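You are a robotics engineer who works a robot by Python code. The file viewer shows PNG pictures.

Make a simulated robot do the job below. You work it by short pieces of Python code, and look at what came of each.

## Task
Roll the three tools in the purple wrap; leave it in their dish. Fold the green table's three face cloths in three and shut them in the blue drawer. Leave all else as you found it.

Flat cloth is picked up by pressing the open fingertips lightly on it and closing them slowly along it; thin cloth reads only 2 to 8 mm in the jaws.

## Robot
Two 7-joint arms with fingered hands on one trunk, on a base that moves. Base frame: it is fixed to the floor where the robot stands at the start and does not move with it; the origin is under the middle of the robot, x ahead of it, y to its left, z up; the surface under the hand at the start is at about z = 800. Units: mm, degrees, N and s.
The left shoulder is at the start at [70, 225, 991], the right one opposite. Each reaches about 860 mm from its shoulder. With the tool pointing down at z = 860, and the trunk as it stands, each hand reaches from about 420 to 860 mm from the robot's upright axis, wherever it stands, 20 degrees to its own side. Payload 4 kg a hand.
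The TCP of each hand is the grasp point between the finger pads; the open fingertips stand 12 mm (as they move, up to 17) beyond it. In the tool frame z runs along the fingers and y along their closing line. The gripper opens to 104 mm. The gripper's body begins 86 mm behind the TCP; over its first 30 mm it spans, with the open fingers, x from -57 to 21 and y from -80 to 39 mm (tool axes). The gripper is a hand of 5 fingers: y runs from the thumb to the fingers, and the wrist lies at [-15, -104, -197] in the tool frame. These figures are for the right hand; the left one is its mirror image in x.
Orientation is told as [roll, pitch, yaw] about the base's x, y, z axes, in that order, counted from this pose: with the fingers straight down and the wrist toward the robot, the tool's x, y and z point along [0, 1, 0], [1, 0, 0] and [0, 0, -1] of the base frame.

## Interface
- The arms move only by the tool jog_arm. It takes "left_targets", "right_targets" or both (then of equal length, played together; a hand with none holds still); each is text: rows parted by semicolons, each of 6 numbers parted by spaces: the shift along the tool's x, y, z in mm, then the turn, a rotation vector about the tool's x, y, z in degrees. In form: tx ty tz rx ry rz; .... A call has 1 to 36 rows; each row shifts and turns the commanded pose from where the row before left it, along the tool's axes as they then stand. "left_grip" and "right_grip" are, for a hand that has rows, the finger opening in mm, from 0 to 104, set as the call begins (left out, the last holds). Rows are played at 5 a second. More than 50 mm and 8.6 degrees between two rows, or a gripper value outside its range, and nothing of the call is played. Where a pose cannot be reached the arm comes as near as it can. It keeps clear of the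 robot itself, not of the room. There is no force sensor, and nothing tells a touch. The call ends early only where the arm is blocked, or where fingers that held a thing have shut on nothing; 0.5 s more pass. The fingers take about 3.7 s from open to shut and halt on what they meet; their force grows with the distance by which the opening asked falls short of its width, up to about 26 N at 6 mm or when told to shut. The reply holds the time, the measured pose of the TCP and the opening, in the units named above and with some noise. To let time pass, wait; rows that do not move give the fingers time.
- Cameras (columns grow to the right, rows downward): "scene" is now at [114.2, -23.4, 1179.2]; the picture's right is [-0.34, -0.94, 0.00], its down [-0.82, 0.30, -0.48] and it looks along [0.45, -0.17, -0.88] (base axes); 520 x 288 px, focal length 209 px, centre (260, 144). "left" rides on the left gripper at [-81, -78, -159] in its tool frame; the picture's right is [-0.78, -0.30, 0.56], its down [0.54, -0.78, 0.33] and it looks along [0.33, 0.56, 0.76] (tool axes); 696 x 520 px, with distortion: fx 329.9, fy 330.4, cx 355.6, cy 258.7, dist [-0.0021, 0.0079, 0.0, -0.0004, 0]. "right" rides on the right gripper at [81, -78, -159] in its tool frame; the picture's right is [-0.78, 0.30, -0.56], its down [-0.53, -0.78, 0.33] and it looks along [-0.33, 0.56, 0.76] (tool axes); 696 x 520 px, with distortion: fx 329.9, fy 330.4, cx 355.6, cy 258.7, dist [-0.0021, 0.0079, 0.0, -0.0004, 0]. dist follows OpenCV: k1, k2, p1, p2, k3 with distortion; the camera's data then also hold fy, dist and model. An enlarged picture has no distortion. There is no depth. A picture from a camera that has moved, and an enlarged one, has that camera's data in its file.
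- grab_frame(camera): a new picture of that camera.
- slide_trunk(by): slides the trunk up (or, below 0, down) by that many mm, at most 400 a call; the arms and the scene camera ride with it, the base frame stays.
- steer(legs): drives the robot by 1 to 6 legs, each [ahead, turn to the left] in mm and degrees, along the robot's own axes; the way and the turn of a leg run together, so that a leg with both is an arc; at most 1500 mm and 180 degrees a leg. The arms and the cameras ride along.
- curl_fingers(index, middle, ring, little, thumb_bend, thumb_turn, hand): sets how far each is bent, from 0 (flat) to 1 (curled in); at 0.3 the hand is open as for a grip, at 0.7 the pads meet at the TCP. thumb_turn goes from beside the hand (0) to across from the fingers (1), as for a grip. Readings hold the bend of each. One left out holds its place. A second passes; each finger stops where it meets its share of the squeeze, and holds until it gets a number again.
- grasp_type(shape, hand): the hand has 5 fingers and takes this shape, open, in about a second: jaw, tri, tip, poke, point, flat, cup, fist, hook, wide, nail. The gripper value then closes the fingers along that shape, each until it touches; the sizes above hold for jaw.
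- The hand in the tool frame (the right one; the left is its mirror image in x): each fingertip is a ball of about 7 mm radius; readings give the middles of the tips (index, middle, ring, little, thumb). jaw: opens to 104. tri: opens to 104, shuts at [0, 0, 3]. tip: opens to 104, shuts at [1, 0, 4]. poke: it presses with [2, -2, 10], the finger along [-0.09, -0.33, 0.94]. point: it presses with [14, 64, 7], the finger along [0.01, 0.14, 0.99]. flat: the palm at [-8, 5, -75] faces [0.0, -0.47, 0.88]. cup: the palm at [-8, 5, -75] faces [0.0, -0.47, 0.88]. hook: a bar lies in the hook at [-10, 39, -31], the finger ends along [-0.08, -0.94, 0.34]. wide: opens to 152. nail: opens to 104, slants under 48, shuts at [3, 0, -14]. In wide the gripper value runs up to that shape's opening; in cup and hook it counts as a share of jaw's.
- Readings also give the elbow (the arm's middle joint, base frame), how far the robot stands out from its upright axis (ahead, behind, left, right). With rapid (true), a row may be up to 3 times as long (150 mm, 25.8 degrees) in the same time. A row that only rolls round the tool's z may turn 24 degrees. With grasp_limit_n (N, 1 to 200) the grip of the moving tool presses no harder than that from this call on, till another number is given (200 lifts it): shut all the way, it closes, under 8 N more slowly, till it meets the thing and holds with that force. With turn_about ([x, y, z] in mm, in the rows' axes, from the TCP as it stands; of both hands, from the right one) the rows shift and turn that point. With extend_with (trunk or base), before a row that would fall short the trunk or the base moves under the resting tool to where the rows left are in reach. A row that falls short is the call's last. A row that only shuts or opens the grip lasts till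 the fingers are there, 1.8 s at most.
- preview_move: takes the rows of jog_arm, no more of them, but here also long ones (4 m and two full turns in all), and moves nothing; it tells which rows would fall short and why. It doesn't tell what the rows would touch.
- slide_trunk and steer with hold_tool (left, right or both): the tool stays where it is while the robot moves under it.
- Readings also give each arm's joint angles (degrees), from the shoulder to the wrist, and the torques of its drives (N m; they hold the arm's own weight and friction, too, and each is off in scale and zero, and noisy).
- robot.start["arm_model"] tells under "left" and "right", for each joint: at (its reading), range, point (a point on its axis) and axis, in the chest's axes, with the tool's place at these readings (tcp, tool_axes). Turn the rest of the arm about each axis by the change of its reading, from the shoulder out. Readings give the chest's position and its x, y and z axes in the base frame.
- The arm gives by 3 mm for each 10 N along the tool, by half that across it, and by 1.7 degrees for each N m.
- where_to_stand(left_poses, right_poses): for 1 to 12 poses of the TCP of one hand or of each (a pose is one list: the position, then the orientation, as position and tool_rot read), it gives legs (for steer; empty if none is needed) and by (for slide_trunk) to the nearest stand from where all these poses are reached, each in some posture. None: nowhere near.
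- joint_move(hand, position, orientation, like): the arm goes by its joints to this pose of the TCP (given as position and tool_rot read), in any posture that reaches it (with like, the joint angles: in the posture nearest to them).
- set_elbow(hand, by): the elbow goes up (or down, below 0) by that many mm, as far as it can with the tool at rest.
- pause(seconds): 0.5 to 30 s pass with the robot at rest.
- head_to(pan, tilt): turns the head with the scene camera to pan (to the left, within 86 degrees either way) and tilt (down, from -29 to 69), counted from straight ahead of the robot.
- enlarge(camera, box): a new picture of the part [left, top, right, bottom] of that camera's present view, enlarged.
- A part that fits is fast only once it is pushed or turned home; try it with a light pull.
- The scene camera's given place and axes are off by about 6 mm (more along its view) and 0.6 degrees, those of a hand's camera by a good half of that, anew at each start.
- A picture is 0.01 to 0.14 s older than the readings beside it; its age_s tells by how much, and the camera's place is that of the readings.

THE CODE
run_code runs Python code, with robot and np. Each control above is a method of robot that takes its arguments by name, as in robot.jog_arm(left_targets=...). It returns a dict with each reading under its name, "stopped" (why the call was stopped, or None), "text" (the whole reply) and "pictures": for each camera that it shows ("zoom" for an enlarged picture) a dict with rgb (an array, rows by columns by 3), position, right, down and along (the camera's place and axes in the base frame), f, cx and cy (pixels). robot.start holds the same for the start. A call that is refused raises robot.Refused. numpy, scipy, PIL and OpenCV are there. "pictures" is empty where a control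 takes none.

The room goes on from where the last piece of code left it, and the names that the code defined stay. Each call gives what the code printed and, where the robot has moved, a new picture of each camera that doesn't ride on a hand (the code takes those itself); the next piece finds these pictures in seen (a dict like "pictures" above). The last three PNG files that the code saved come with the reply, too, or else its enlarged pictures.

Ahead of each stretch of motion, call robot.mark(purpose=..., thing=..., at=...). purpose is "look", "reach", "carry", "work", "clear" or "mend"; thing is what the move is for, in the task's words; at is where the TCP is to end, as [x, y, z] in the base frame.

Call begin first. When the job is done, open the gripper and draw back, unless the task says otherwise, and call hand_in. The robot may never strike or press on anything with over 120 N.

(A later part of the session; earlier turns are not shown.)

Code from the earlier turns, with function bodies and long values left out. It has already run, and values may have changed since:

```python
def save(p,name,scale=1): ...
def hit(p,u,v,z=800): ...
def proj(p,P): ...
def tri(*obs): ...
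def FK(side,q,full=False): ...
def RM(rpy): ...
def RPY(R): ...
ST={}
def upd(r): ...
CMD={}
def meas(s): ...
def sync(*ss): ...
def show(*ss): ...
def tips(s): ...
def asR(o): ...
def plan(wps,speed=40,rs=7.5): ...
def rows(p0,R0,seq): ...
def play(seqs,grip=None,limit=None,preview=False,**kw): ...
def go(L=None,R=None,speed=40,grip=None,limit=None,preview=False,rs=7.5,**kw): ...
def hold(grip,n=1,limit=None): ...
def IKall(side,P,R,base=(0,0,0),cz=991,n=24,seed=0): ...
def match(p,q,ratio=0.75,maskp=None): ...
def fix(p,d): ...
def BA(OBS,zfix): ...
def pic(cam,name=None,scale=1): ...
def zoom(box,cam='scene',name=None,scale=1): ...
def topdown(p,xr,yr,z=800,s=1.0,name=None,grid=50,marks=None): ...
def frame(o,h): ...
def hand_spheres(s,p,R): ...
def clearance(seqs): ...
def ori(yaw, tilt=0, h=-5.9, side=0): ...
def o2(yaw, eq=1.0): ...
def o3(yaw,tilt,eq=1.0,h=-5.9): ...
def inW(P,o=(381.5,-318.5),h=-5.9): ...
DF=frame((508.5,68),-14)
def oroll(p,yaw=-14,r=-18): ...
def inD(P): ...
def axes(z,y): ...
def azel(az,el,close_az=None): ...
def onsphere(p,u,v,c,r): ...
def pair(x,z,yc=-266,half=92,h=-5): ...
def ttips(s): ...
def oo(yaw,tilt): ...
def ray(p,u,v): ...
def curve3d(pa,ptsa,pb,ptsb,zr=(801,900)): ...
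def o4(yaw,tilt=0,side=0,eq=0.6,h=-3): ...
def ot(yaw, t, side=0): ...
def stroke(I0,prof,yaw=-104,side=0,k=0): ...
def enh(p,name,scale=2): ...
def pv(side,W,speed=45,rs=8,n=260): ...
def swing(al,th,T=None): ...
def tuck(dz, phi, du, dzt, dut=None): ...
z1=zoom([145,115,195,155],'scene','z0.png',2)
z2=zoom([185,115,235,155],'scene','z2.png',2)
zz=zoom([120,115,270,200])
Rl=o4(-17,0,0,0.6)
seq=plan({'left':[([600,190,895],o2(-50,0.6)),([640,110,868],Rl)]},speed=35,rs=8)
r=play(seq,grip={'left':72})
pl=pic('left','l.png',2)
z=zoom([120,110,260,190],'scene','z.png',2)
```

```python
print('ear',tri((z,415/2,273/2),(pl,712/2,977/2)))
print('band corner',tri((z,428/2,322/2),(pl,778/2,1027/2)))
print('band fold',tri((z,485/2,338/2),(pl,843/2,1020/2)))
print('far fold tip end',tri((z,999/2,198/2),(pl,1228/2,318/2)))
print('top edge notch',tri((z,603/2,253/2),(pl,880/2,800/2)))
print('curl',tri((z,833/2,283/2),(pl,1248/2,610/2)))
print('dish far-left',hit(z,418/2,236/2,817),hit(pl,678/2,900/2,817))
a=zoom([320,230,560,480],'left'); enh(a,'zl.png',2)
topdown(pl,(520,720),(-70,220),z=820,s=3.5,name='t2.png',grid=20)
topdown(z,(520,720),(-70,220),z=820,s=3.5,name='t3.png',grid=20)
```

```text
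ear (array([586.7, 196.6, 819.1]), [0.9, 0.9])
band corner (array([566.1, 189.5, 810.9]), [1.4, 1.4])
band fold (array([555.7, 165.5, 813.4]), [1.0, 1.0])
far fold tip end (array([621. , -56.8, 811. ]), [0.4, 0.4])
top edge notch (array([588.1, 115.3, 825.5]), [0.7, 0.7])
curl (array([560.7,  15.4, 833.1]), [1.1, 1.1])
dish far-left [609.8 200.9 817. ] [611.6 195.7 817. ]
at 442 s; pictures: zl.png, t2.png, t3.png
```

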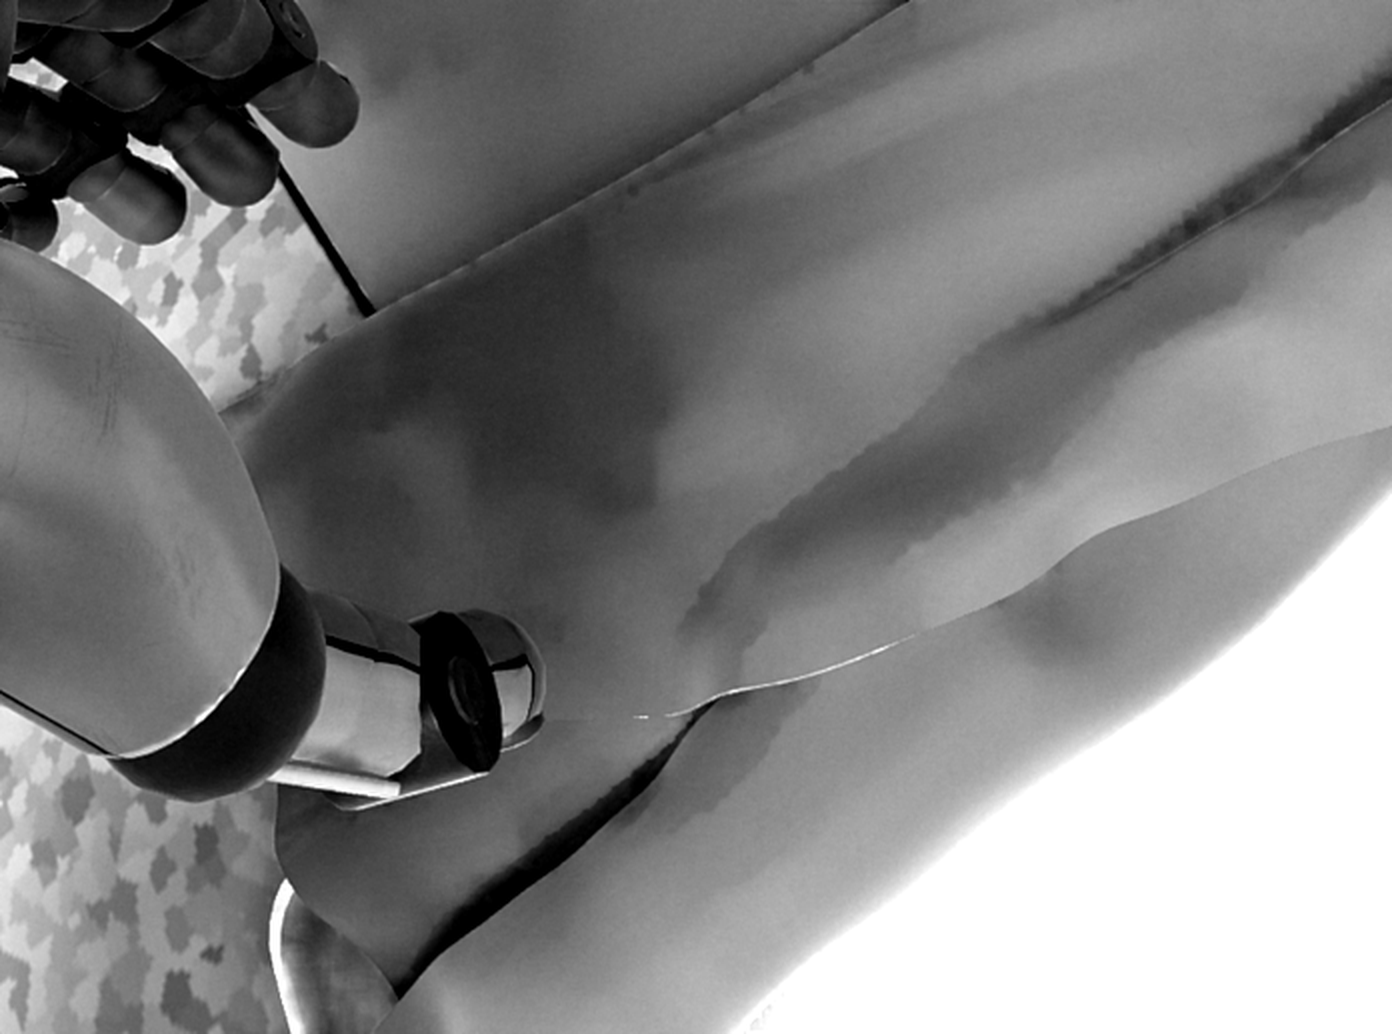

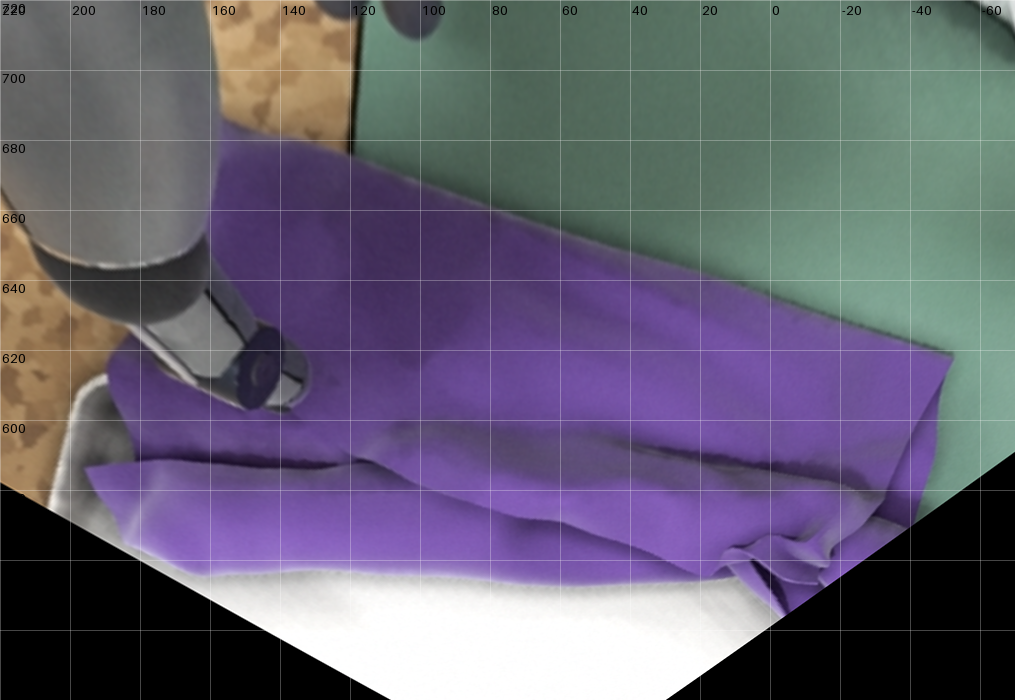

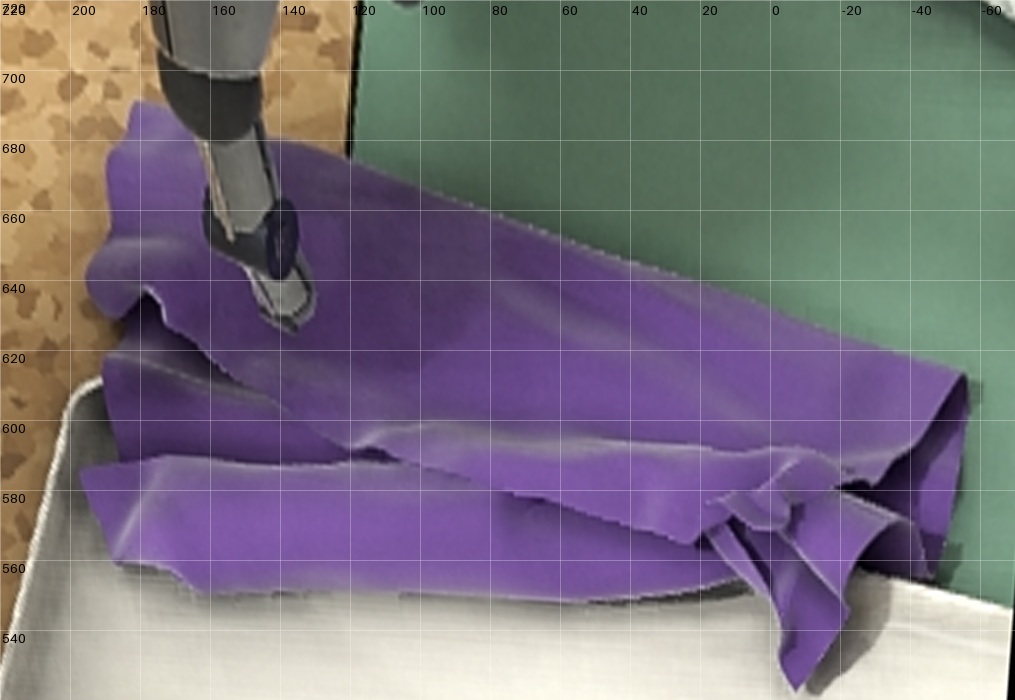

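```python
print(tri((z,893/2,372/2),(z2,615/2,468/2)), tri((z,927/2,328/2),(z2,668/2,372/2)))
robot.mark(purpose='reach',thing='purple wrap free corner',at=[515,-15,865])
seq=plan({'left':[([600,160,880],o4(-17,0,-6,0.6)),([540,190,880],o4(-20,0,-12,0.6))],'right':[([590,-220,915],o2(-35,0.6)),([515,-15,868],o4(-20,0,6,0.6))]},speed=42,rs=8)
print(clearance(seq)); play(seq,preview=True)
r=play(seq,grip={'left':30,'right':26})
show('left','right')
pl=pic('left','l.png',1); pr=pic('right','r.png',2)
z=zoom([150,120,280,195],'scene','z.png',2)
```

```text
(array([525. ,  -7.3, 816.5]), [0.1, 0.1]) (array([532.2, -22.6, 836.5]), [0.2, 0.2])
[290, 260, 229, 198, 169, 144, 119, 94, 69, 43]
10 rows: every row is in reach
left fingertips at the last pose, as now bent (base frame): [[579.0, 170.0, 880.0], [585.0, 185.0, 877.0], [591.0, 200.0, 877.0], [597.0, 217.0, 887.0], [498.0, 205.0, 874.0]]
right fingertips at the last pose, as now bent (base frame): [[534.0, -13.0, 864.0], [529.0, -29.0, 863.0], [523.0, -45.0, 865.0], [520.0, -62.0, 875.0], [500.0, -7.0, 866.0]]
left pos [540.5 190.7 879.6] rot [-11.6, -4.0, -19.3] err [ 0.5  0.7 -0.4] w 30.4 elbow [248.0, 507.0, 1135.0] q [88.5, 86.9, -105.2, 128.6, 58.2, -38.2, 48.6]
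right pos [516.1 -13.5 868.1] rot [5.6, 1.2, -19.9] err [1.1 1.5 0.1] w 25.4 elbow [409.0, -313.0, 1142.0] q [91.0, 4.1, -104.6, 106.9, -127.9, 87.7, -59.3]
t 444.6 stopped None
at 445 s; pictures: scene, l.png, r.png, z.png
```

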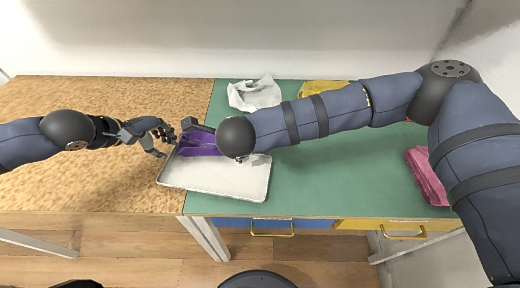

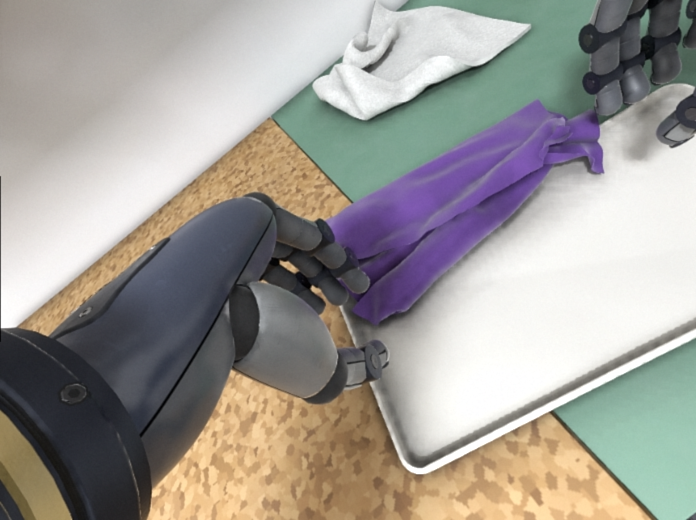

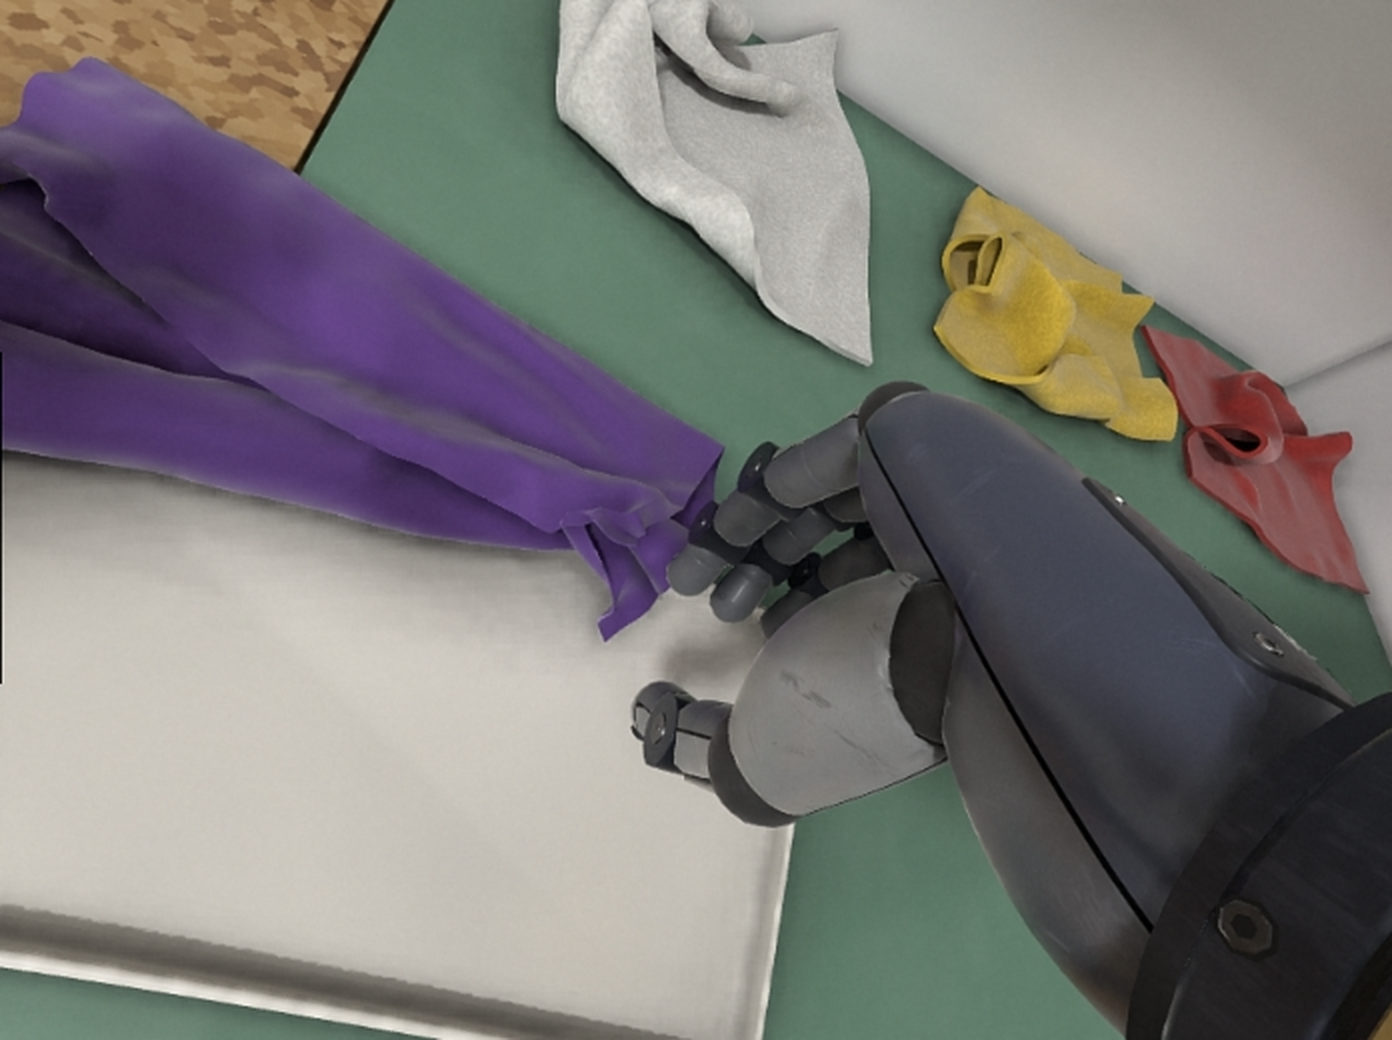

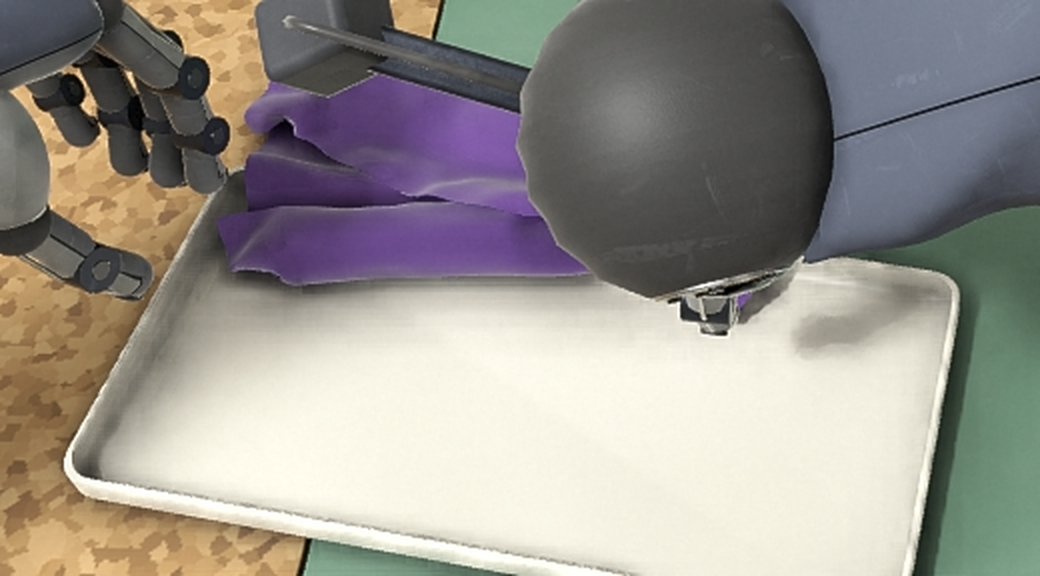

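```python
a=zoom([530,100,620,185],'left','zl.png',1)
b=zoom([265,235,355,330],'right','zr.png',1)
```

```text
at 445 s; pictures: zl.png, zr.png
```

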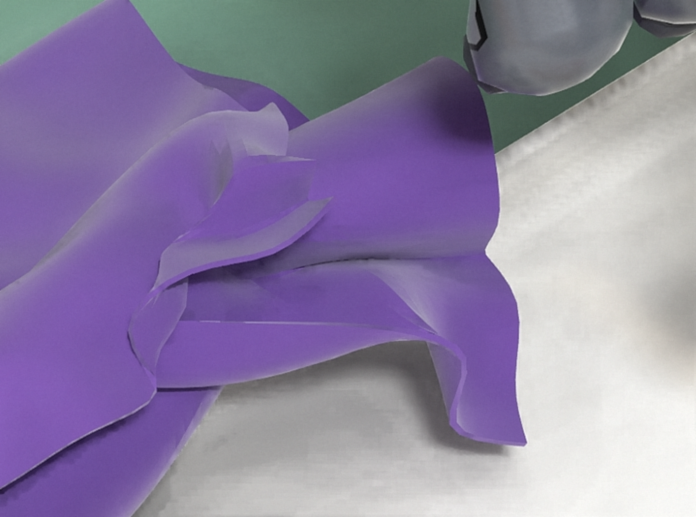

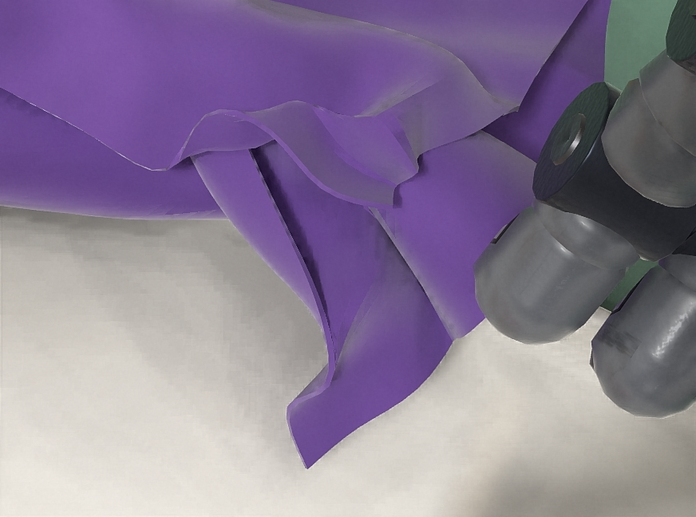

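```python
for n_,pa,pb in [('tip',(526,444),(307,468)),('hem corner',(450,425),(288,405)),('ridge',(462,355),(333,372)),('side kink',(486,250),(452,340)),('base left',(157,385),(193,157)),('upper corner',(331,198),(393,207))]:
    print(n_,tri((a,*pa),(b,*pb)))
```

```text
tip (array([526.3,  -6.7, 815.1]), [0.6, 0.6])
hem corner (array([532.8,  -2.2, 819.1]), [0.6, 0.6])
ridge (array([534.9,  -4.9, 827.4]), [0.2, 0.2])
side kink (array([542.7, -21.3, 825.5]), [0.8, 0.8])
base left (array([558.1,  15.8, 829.9]), [0.2, 0.2])
upper corner (array([551.7,  -4.9, 844. ]), [1.0, 1.0])
at 445 s; pictures: none, as the robot has not moved
```

```python
Rr=ot(-42,6)
r=go(R=[([533,-9,845],Rr),([535,-10,824.5],Rr)],speed=[14,9],rs=7)
r=hold({'right':0},n=9,limit=14)
show('right'); print(ttips('right'))
robot.mark(purpose='work',thing='purple wrap outer turn',at=[503,-28,842])
r=go(R=[([524,-14,835],Rr),([503,-28,842],Rr)],speed=8)
show('right'); print(ttips('right'))
pl=pic('left','l.png',2); pr=pic('right','r.png',1)
```

```text
right pos [536.4  -8.2 824.4] rot [0.2, -5.9, -42.1] err [ 1.4  1.8 -0.1] w 0.0 elbow [405.0, -242.0, 1062.0] q [76.4, -8.1, -100.3, 87.3, -136.6, 108.8, -52.7]
t 450.3 stopped None
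[[  3.8   3.8   4.2]
 [-11.    1.7   5.5]
 [-28.2   0.5   0.4]
 [-42.9   2.4 -12.7]
 [ -2.6  -7.7   3.9]]
right pos [504.7 -26.  842.1] rot [0.3, -6.0, -42.2] err [1.7 2.  0.1] w 0.0 elbow [406.0, -262.0, 1067.0] q [77.3, -4.5, -99.3, 97.5, -134.8, 114.1, -48.4]
t 451.9 stopped None
[[  3.8   3.8   4.2]
 [-11.    1.7   5.5]
 [-28.2   0.5   0.4]
 [-43.    2.4 -12.7]
 [ -2.6  -7.7   3.9]]
at 452 s; pictures: scene, l.png, r.png
```

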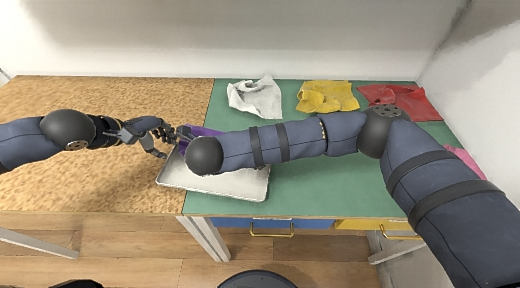

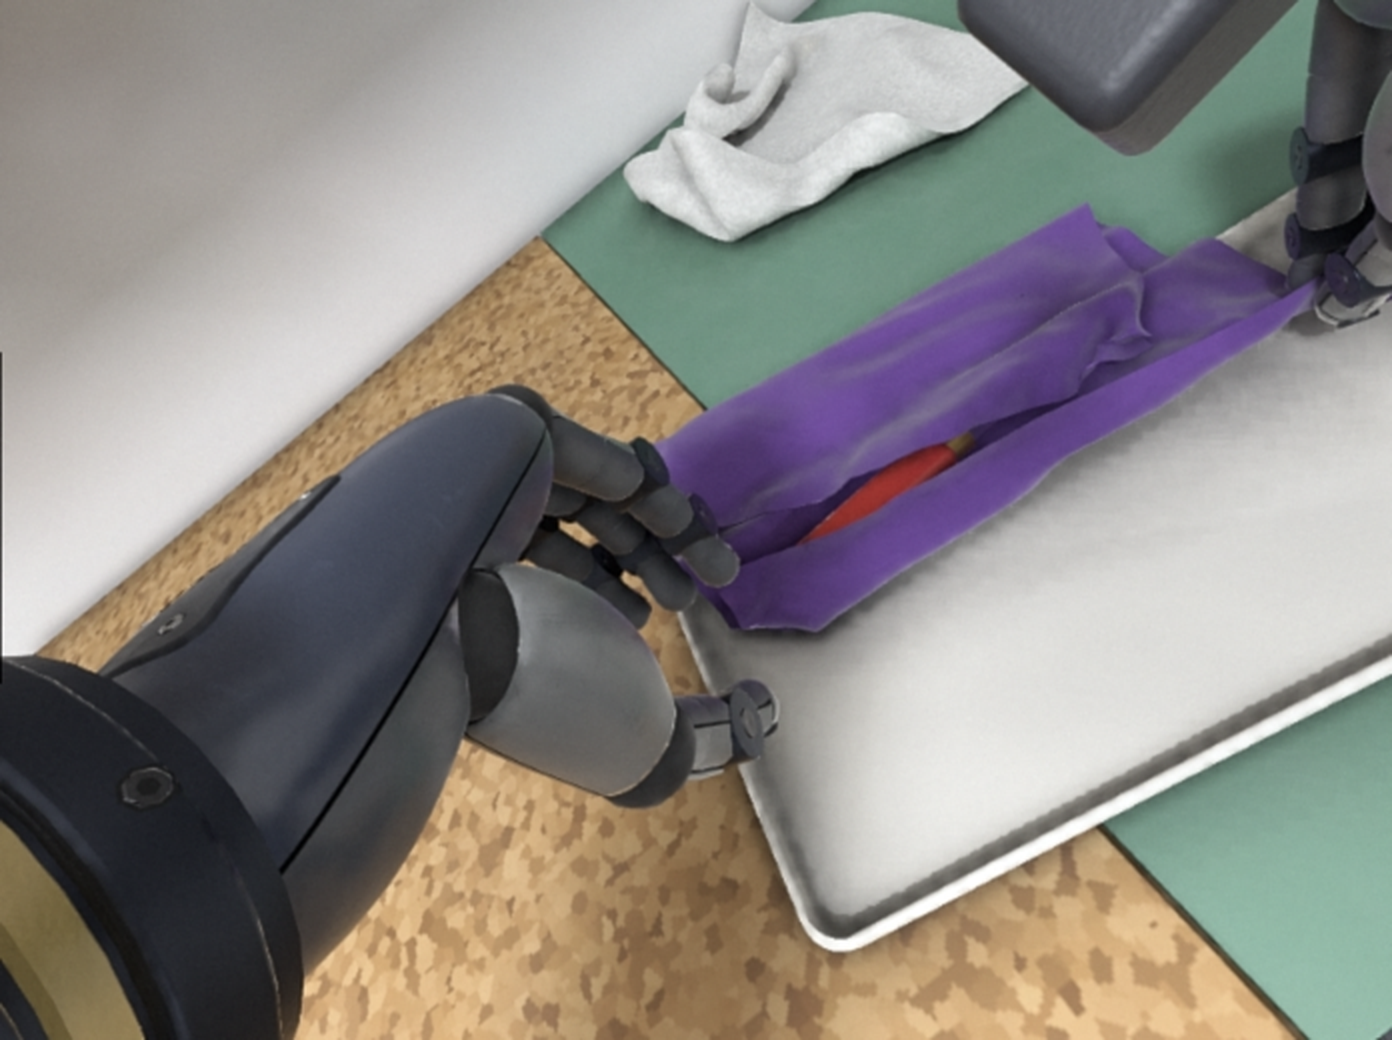

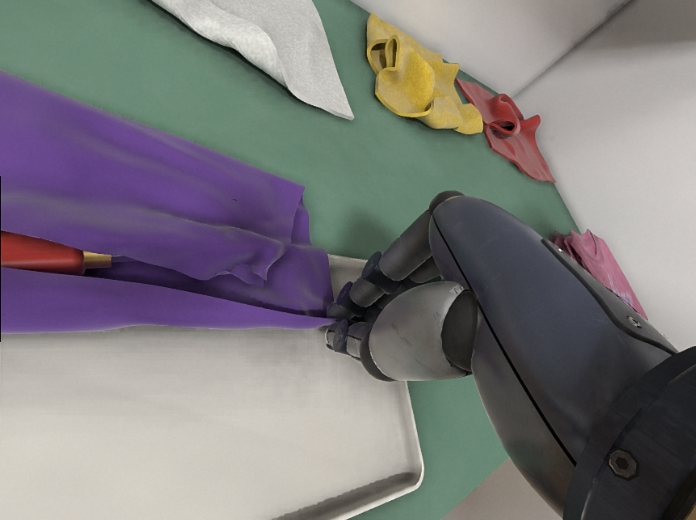

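```python
ps=pic('scene','s.png',2)
pl=pic('left','l.png',2)
pr=pic('right','r.png',2)
show('left','right')
```

```text
left pos [540.8 189.8 879.8] rot [-11.6, -4.0, -19.3] err [ 0.8 -0.2 -0.2] w 30.4 elbow [248.0, 506.0, 1135.0] q [88.5, 86.8, -105.2, 128.6, 58.3, -38.3, 48.6]
right pos [504.7 -26.  842.1] rot [0.3, -6.0, -42.2] err [1.7 2.  0.1] w 0.0 elbow [406.0, -262.0, 1067.0] q [77.3, -4.5, -99.3, 97.5, -134.8, 114.1, -48.4]
t 451.9 stopped None
at 452 s; pictures: s.png, l.png, r.png
```

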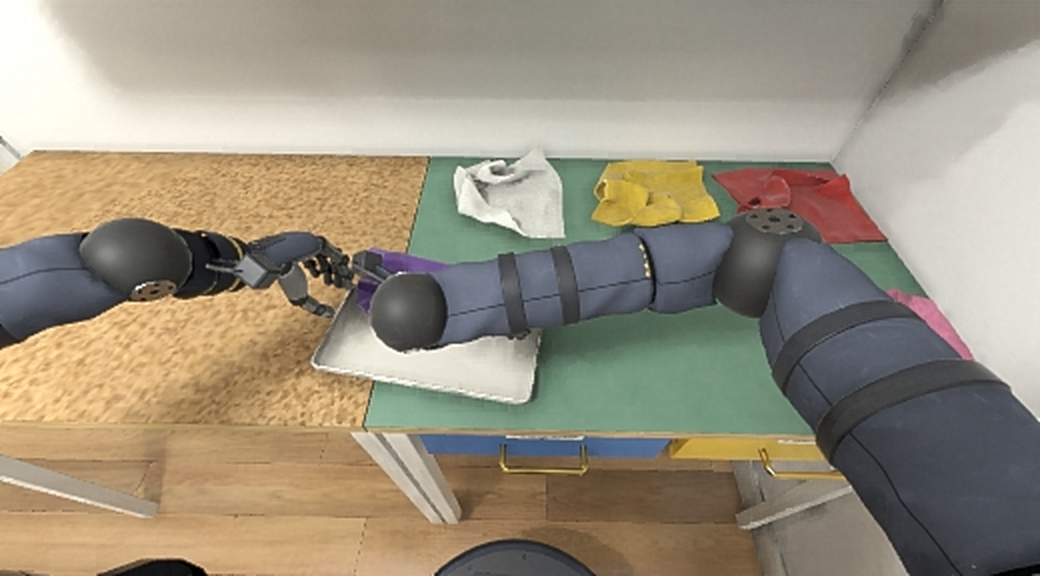

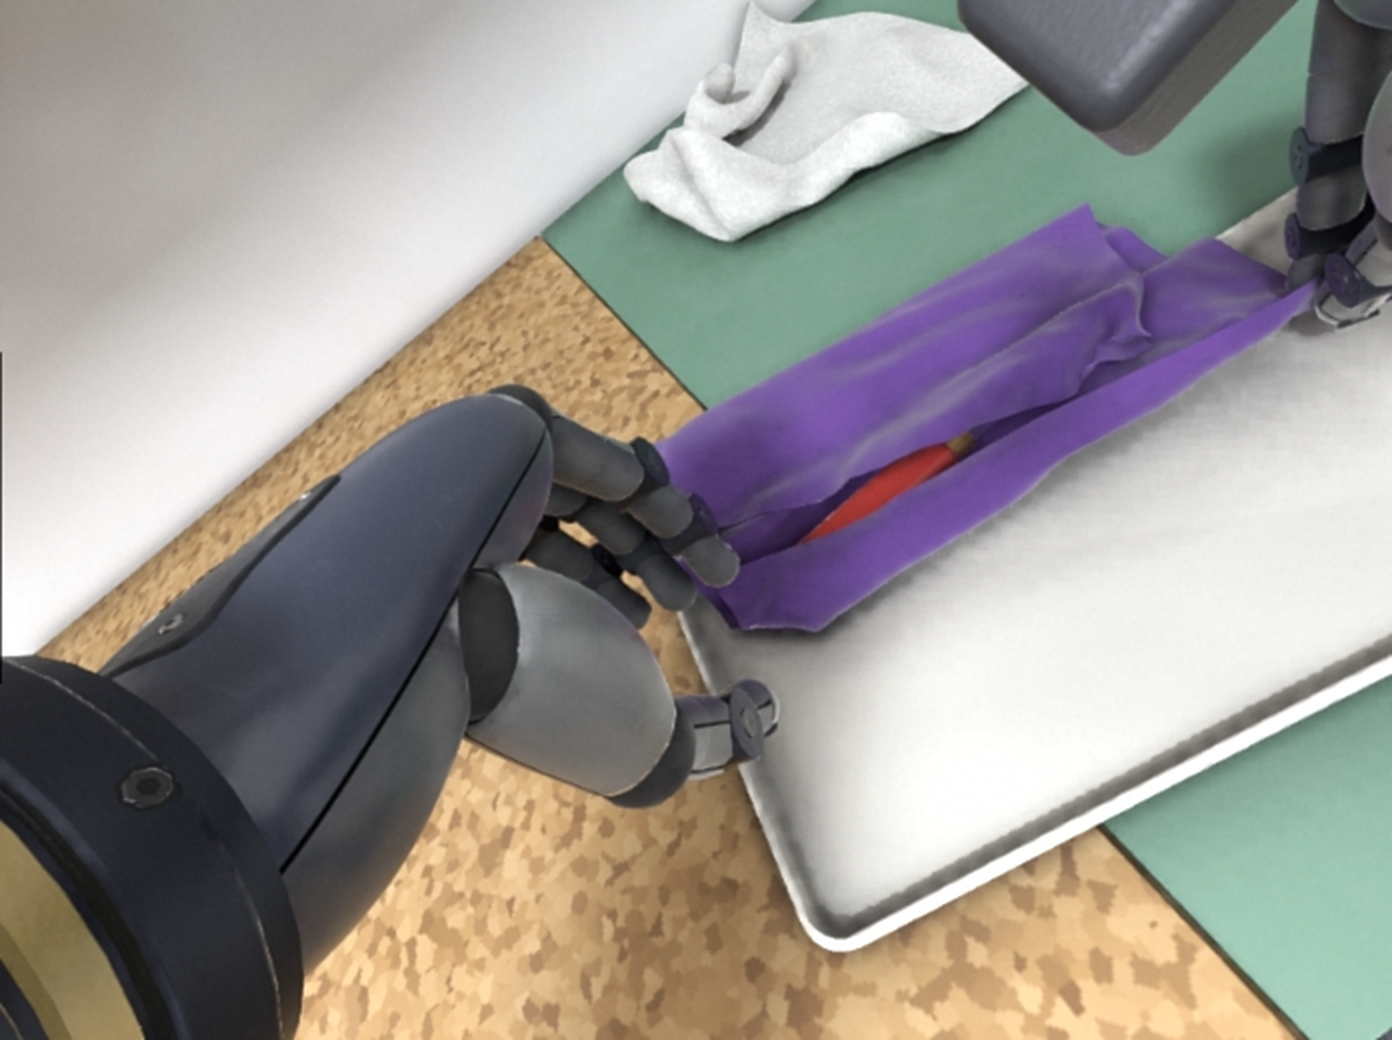

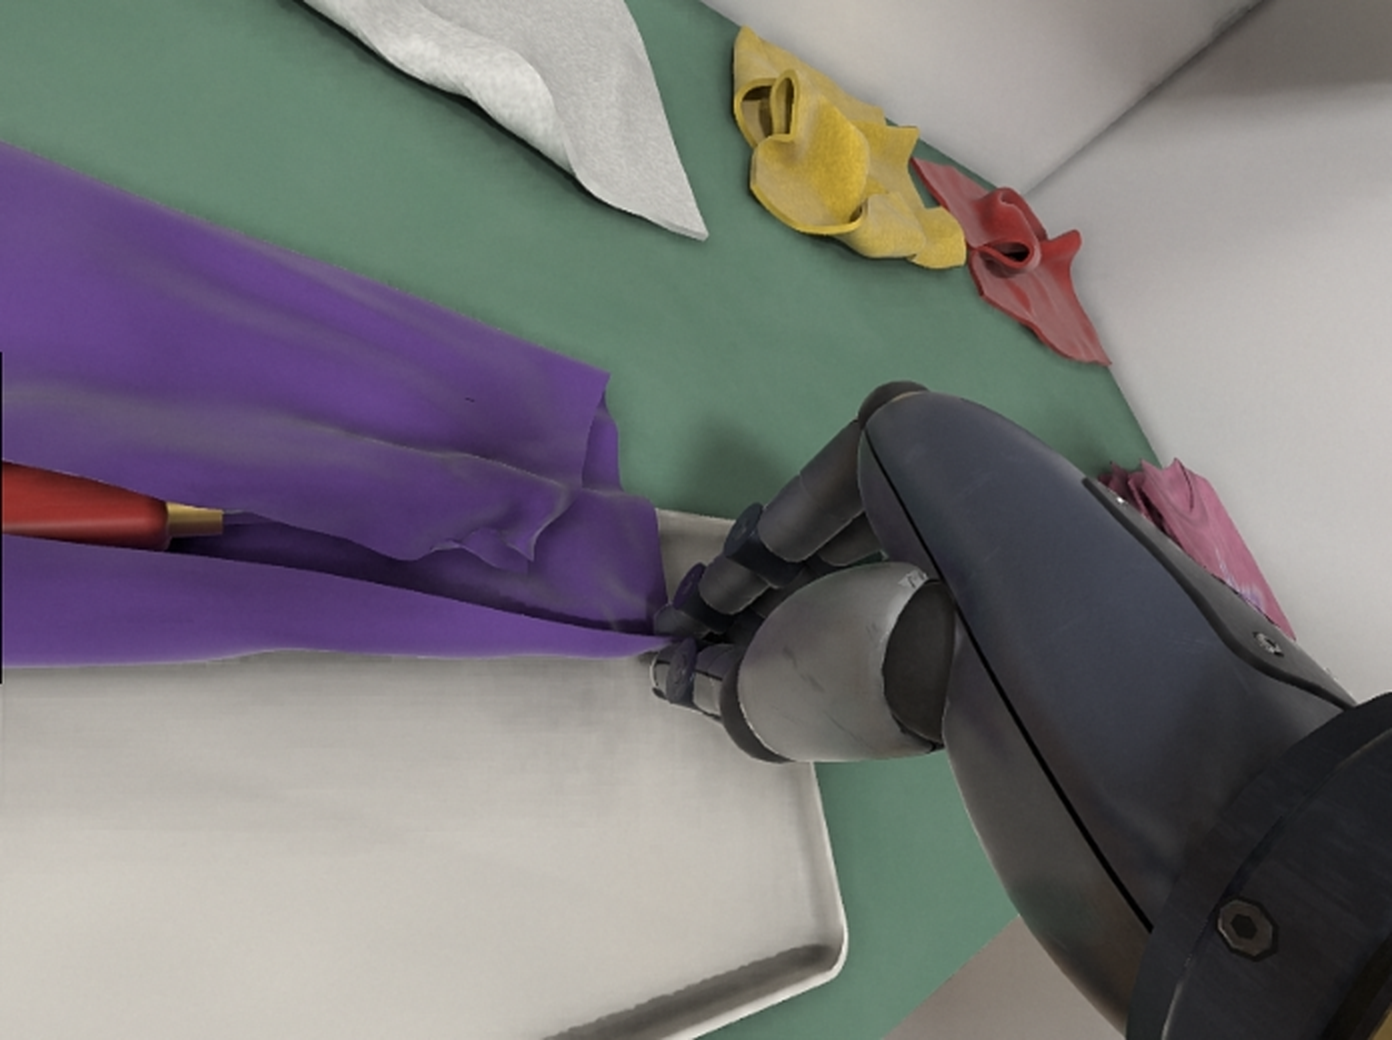

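```python
zl=zoom([310,220,470,340],'left','zl.png',1)
zs=zoom([160,115,220,170],'scene','zs.png',1)
print(zl['rgb'].shape, zs['rgb'].shape)
print(tips('left'),tips('right'))
print(ST['chest'] if 'chest' in ST else [k for k in ST])
```

```text
(517, 696, 3) (288, 520, 3)
[[559.6 175.9 878.5]
 [565.4 192.6 875.7]
 [571.8 207.2 875.7]
 [576.7 223.4 884.9]
 [518.7 197.5 874.7]] [[510.4 -26.  838.3]
 [499.  -35.7 836.8]
 [486.2 -47.3 841.6]
 [476.6 -58.6 854.8]
 [497.6 -23.  837.4]]
['stopped', 'taken', 'time_s', 'left_position', 'left_tool_rot', 'left_gripper_width', 'left_shape', 'left_bend', 'left_fingertips', 'left_joint angles', 'left_joint torques', 'left_elbow', 'right_position', 'right_tool_rot', 'right_gripper_width', 'right_shape', 'right_bend', 'right_fingertips', 'right_joint angles', 'right_joint torques', 'right_elbow', 'trunk travel left (down, up)', 'robot x, y, heading', 'stands out', 'chest position', 'chest axes', 'head pan, tilt', 'arm_model', "left joints allow a turn about the tool's z of", "right joints allow a turn about the tool's z of", 'stopped in row 1 (right hand)', 'stopped in row 5 (right hand)', 'stopped in row 6 (left hand)', 'stopped in row 3 (left hand)', 'stopped in row 17 (left hand)']
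at 452 s; pictures: zl.png, zs.png
```

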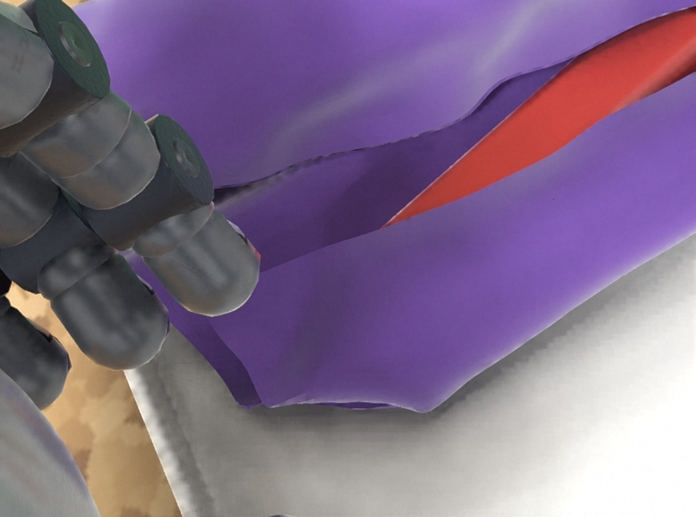

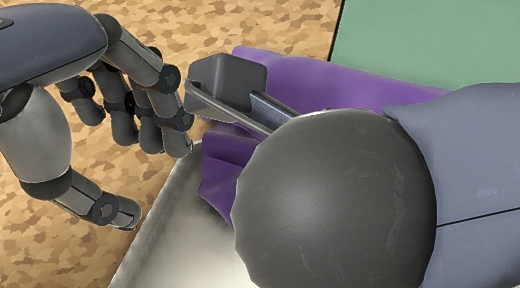

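```python
for a,b in [((240,405),(197,192)),((262,402),(200,187)),((207,318),(205,165)),((128,253),(200,135))]:
    X,e=tri((zl,*a),(zs,*b)); print(a,X,e,np.round(inD(X),1))
print('free edge of hem')
pts=curve3d(pl,[(440,256),(460,246),(480,236),(500,226),(540,207)],pr,[(0,270),(50,274),(100,279),(150,286),(200,296),(250,307),(300,315),(325,319)])
for P in pts: print(np.round(inD(P),1))
print('red neck',tri((pl,475,224),(pr,84,259)),'ferrule end',tri((pl,487,219),(pr,111,260)))
for z in (804,812,820):
    print(z,[np.round(inD(hit(zl,*q,z)),0) for q in [(425,410),(260,272),(380,230),(262,255),(215,190),(430,135)]])
```

```text
(240, 405) [581.6 191.6 808.9] [0.5, 0.5] [ 41.  137.6 808.9]
(262, 402) [575.5 186.8 818.4] [1.7, 1.7] [ 36.3 131.5 818.4]
(207, 318) [592.1 184.8 822. ] [0.9, 0.9] [ 52.9 133.6 822. ]
(128, 253) [607.5 187.4 832.5] [1.5, 1.5] [ 67.2 139.8 832.5]
free edge of hem
(440, 256) [578.1 112.  801. ] 29.4
(460, 246) [558.7 102.9 825.5] 0.2
(480, 236) [555.9  85.8 820.5] 0.2
(500, 226) [551.8  69.5 818. ] 0.2
(540, 207) [539.7  42.3 820.5] 0.4
[ 56.9  59.6 801. ]
[ 40.2  46.  825.5]
[ 41.7  28.7 820.5]
[ 41.7  12.  818. ]
[ 36.5 -17.4 820.5]
red neck (array([563.2,  80.8, 823.3]), [1.4, 1.4]) ferrule end (array([561.8,  71.3, 820.8]), [0.4, 0.4])
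804 [array([ 24., 107., 804.]), array([ 69., 123., 804.]), array([ 62.,  98., 804.]), array([ 72., 121., 804.]), array([ 93., 124., 804.]), array([ 76.,  79., 804.])]
812 [array([ 20., 107., 812.]), array([ 63., 122., 812.]), array([ 57.,  97., 812.]), array([ 66., 120., 812.]), array([ 87., 123., 812.]), array([ 70.,  80., 812.])]
820 [array([ 16., 106., 820.]), array([ 58., 121., 820.]), array([ 52.,  97., 820.]), array([ 61., 119., 820.]), array([ 80., 122., 820.]), array([ 64.,  80., 820.])]
at 452 s; pictures: none, as the robot has not moved
```

```python
sync('right')
OL=o4(-14,8,-10)
W=[(DF(54,133,856),OL)]
seq=plan({'left':W},speed=20); print(clearance(seq)); pv('left',W)
print(OL.round(2))
robot.mark(purpose='reach',thing='purple wrap',at=DF(54,133,831).tolist())
play(seq,grip={'left':42})
show('left'); print([np.round(inD(t),1) for t in tips('left')])
zl2=zoom([290,220,470,380],'left','zl.png',1)
zs2=zoom([160,115,220,170],'scene','zs.png',1)
```

```text
[26, 15, 13]
2 every row is in reach
[[ 0.2  1.  -0.1]
 [ 0.9 -0.3 -0.2]
 [-0.2 -0.1 -1. ]]
left pos [594.  183.3 855.1] rot [-11.5, 5.2, -15.4] err [ 0.9 -0.7 -0.9] w 40.9 elbow [319.0, 477.0, 1137.0] q [89.7, 73.5, -106.2, 113.8, 68.4, -43.9, 47.4]
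t 453.0 stopped None
[array([ 82.2, 125.3, 849.5]), array([ 82.1, 142.4, 846.8]), array([ 83.6, 158.2, 847.3]), array([ 85.7, 174.9, 856.1]), array([ 26.3, 132.7, 855.4])]
at 453 s; pictures: scene, zl.png, zs.png
```

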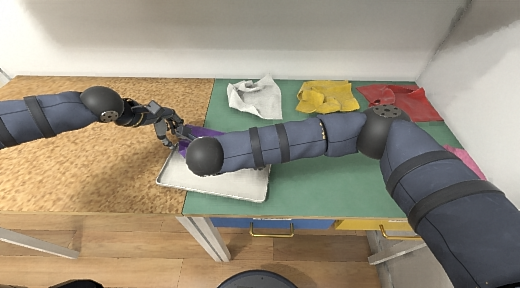

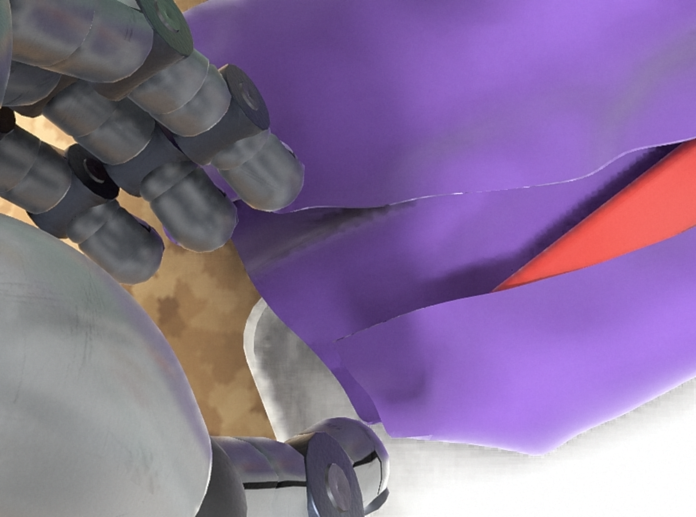

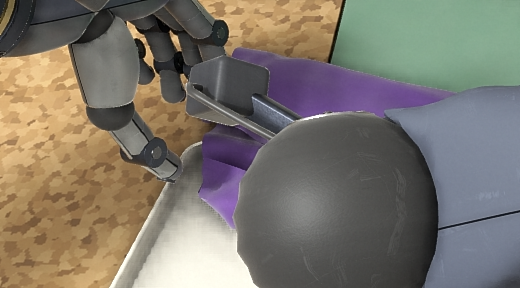

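```python
for o in [((zl,207,318),(zl2,333,343),(zs,205,165)),((zl,207,318),(zl2,333,343)),((zl,262,402),(zl2,383,430)),((zl,425,410),(zl2,545,453)),((zl,240,405),(zl2,360,420))]:
    X,e=tri(*o); print(X,e,np.round(inD(X),1))
P=curve3d(zl2,[(360,330),(400,313),(450,299),(497,290),(600,260),(690,228)],zl,[(207,318),(235,290),(260,272),(320,247),(380,230),(470,197),(560,150),(610,117),(696,72)])
print([np.round(inD(p),0) for p in P])
P=curve3d(zl2,[(240,203),(300,208),(400,202),(500,189),(580,177),(640,152)],zl,[(100,215),(215,190),(280,168),(360,149),(430,135),(470,112),(505,78),(570,60)])
print([np.round(inD(p),0) for p in P])
print(np.round(inD(zl['position']),0),np.round(inD(zl2['position']),0))
```

```text
[594.9 185.2 818.7] [0.6, 1.0, 1.6] [ 55.5 134.6 818.7]
[596.1 184.8 817.7] [0.0, 0.0] [ 56.7 134.5 817.7]
[576.3 187.7 814.2] [0.1, 0.1] [ 36.8 132.5 814.2]
[553.4 166.1 811.9] [0.7, 0.7] [ 19.8 106.  811.9]
[582.7 191.5 808.1] [0.0, 0.0] [ 42.1 137.8 808.1]
(360, 330) [592.4 177.9 823.5] 0.2
(400, 313) [588.8 169.1 826. ] 0.4
(450, 299) [584.3 159.7 826. ] 0.8
(497, 290) [579.7 151.5 825.5] 0.5
(600, 260) [571.8 132.8 823. ] 0.8
(690, 228) [564.8 116.9 826. ] 1.0
[array([ 55., 127., 824.]), array([ 53., 118., 826.]), array([ 51., 107., 826.]), array([ 49.,  98., 826.]), array([ 46.,  78., 823.]), array([ 43.,  61., 826.])]
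(240, 203) [645.2 184.6 801. ] 1.0
(300, 208) [628.6 172.9 810.5] 0.9
(400, 202) [609.8 154.5 819. ] 0.4
(500, 189) [597.7 136.9 818. ] 0.4
(580, 177) [587.2 124.  822. ] 0.4
(640, 152) [580.7 113.7 830. ] 1.1
[array([104., 146., 801.]), array([ 91., 131., 810.]), array([ 77., 108., 819.]), array([ 70.,  88., 818.]), array([ 63.,  73., 822.]), array([ 59.,  62., 830.])]
[ -94.   87. 1045.] [ -10.   86. 1033.]
at 453 s; pictures: none, as the robot has not moved
```

```python
OL=o4(-14,6,4); OR=ot(-14,2,8)
pR=CMD['right'][0].copy()
WL=[(DF(46,130,841),o4(-14,7,-2)),(DF(44,130,832),OL),(DF(41,130,824.5),OL)]
WR=[(pR,ot(-24,4,5)),(pR,OR),(pR,OR)]
seq=plan({'left':WL,'right':WR},speed=[10,8,6]); print(clearance(seq)); play(seq,preview=True)
print(np.round(inD(pR),1), OR.round(2))
```

```text
[11, 13, 18, 22, 26, 26]
6 rows: every row is in reach
left fingertips at the last pose, as now bent (base frame): [[606.0, 172.0, 817.0], [610.0, 189.0, 818.0], [615.0, 204.0, 822.0], [620.0, 217.0, 835.0], [552.0, 192.0, 824.0]]
right fingertips at the last pose, as now bent (base frame): [[509.0, -23.0, 839.0], [503.0, -36.0, 836.0], [498.0, -53.0, 838.0], [495.0, -70.0, 849.0], [496.0, -26.0, 837.0]]
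[ 19.1 -92.1 842.1] [[ 0.2  1.   0.1]
 [ 1.  -0.2  0.1]
 [ 0.1  0.  -1. ]]
at 453 s; pictures: scene
```

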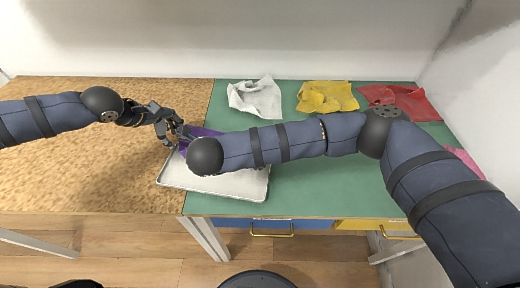

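```python
WL=[(DF(46,130,843),o4(-14,7,-2)),(DF(44,130,835),OL),(DF(40.5,130,827.5),OL)]
seq=plan({'left':WL,'right':WR},speed=[10,8,6])
robot.mark(purpose='reach',thing='purple wrap',at=DF(40.5,130,827.5).tolist())
play(seq,grip={'left':31})
show('left','right'); print([np.round(inD(t),1) for t in tips('left')])
zl3=zoom([290,220,470,380],'left','zl.png',1)
zs3=zoom([150,105,290,210],'scene','zs.png',2)
pr=pic('right','r.png',1)
```

```text
left pos [579.5 184.5 827. ] rot [2.8, 5.9, -13.7] err [ 0.3  0.2 -0.5] w 32.8 elbow [344.0, 461.0, 1129.0] q [87.3, 68.3, -107.7, 119.2, 49.4, -56.7, 60.4]
right pos [504.4 -26.4 842. ] rot [8.0, -2.1, -13.8] err [-0.3 -0.4 -0.1] w 0.0 elbow [400.0, -344.0, 1099.0] q [83.5, 9.5, -104.7, 113.2, -141.4, 87.3, -62.2]
t 454.5 stopped None
[array([ 62.6, 124.8, 820.1]), array([ 61.6, 140.6, 821.1]), array([ 63.6, 156.7, 825.3]), array([ 67.1, 171.6, 838.8]), array([ 17.4, 130.1, 826.1])]
at 455 s; pictures: scene, zl.png, zs.png, r.png
```

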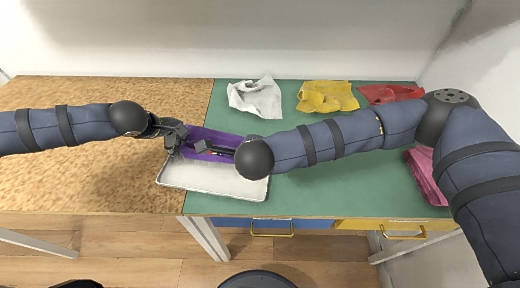

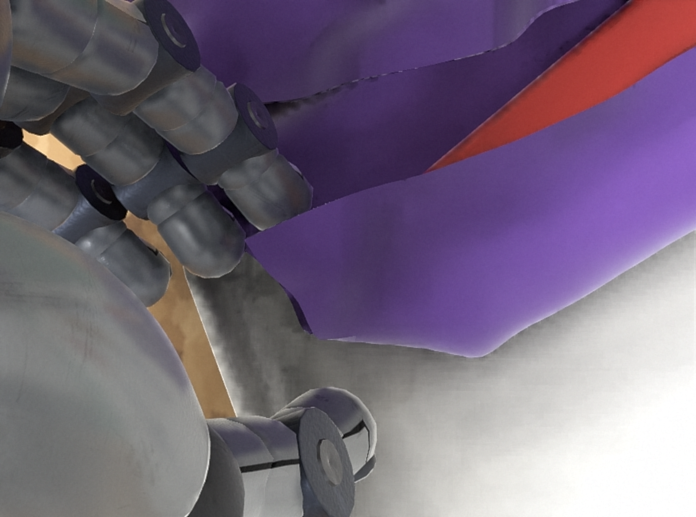

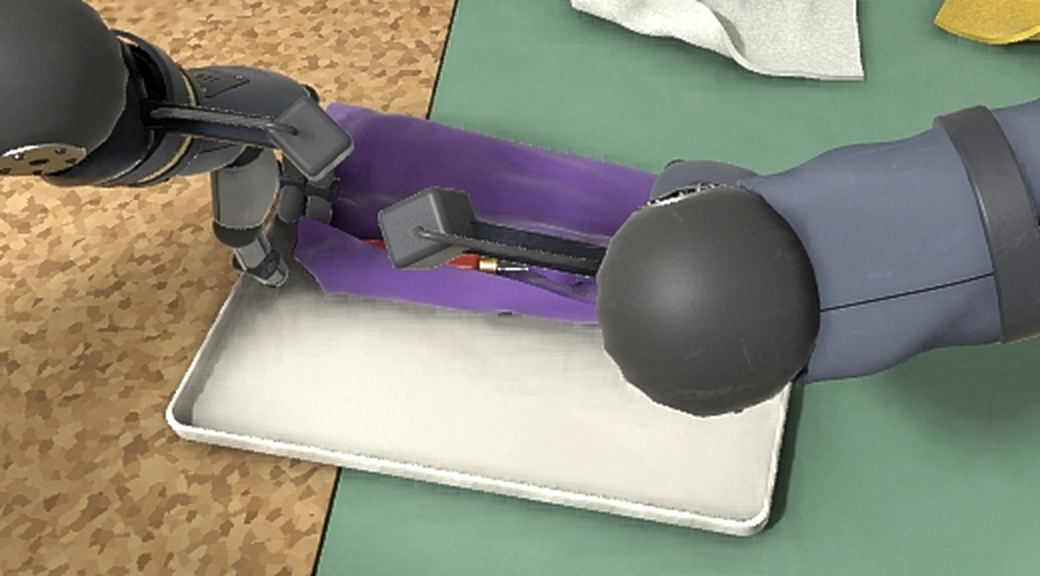

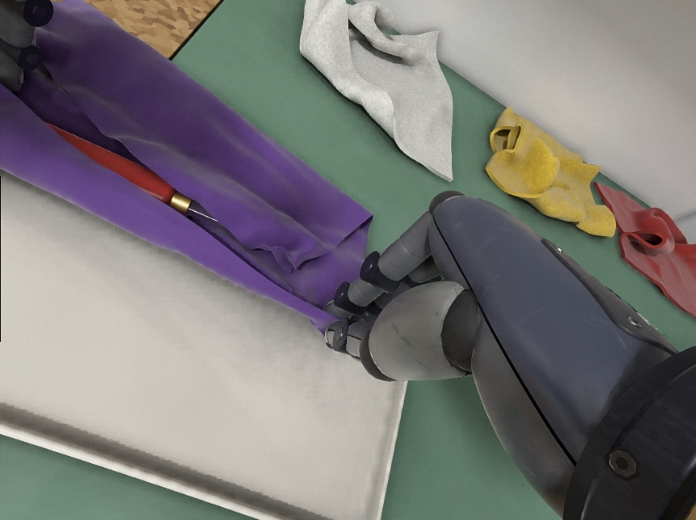

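```python
robot.mark(purpose='reach',thing='purple wrap',at=DF(40.5,130,827).tolist())
r=play({'left':[(DF(40.5,130,827),OL)]*9},grip={'left':0},limit=14)
show('left'); t=ttips('left'); print(t, np.linalg.norm(np.array(t[0])-np.array(t[4])))
zl3=zoom([290,220,470,380],'left','zl.png',1)
zs3=zoom([150,105,290,210],'scene','zs.png',2)
```

```text
left pos [579.7 184.7 826.7] rot [2.7, 5.9, -13.7] err [ 0.5  0.4 -0.3] w 0.0 elbow [344.0, 461.0, 1129.0] q [87.3, 68.3, -107.7, 119.1, 49.4, -56.6, 60.3]
t 458.5 stopped None
[[ -8.7   1.8   4.6]
 [  9.9  -1.5   3.8]
 [ 26.8  -1.1   0.3]
 [ 43.8   0.6 -12.2]
 [  0.2  -5.    3.9]] 11.222299229658777
at 459 s; pictures: scene, zl.png, zs.png
```

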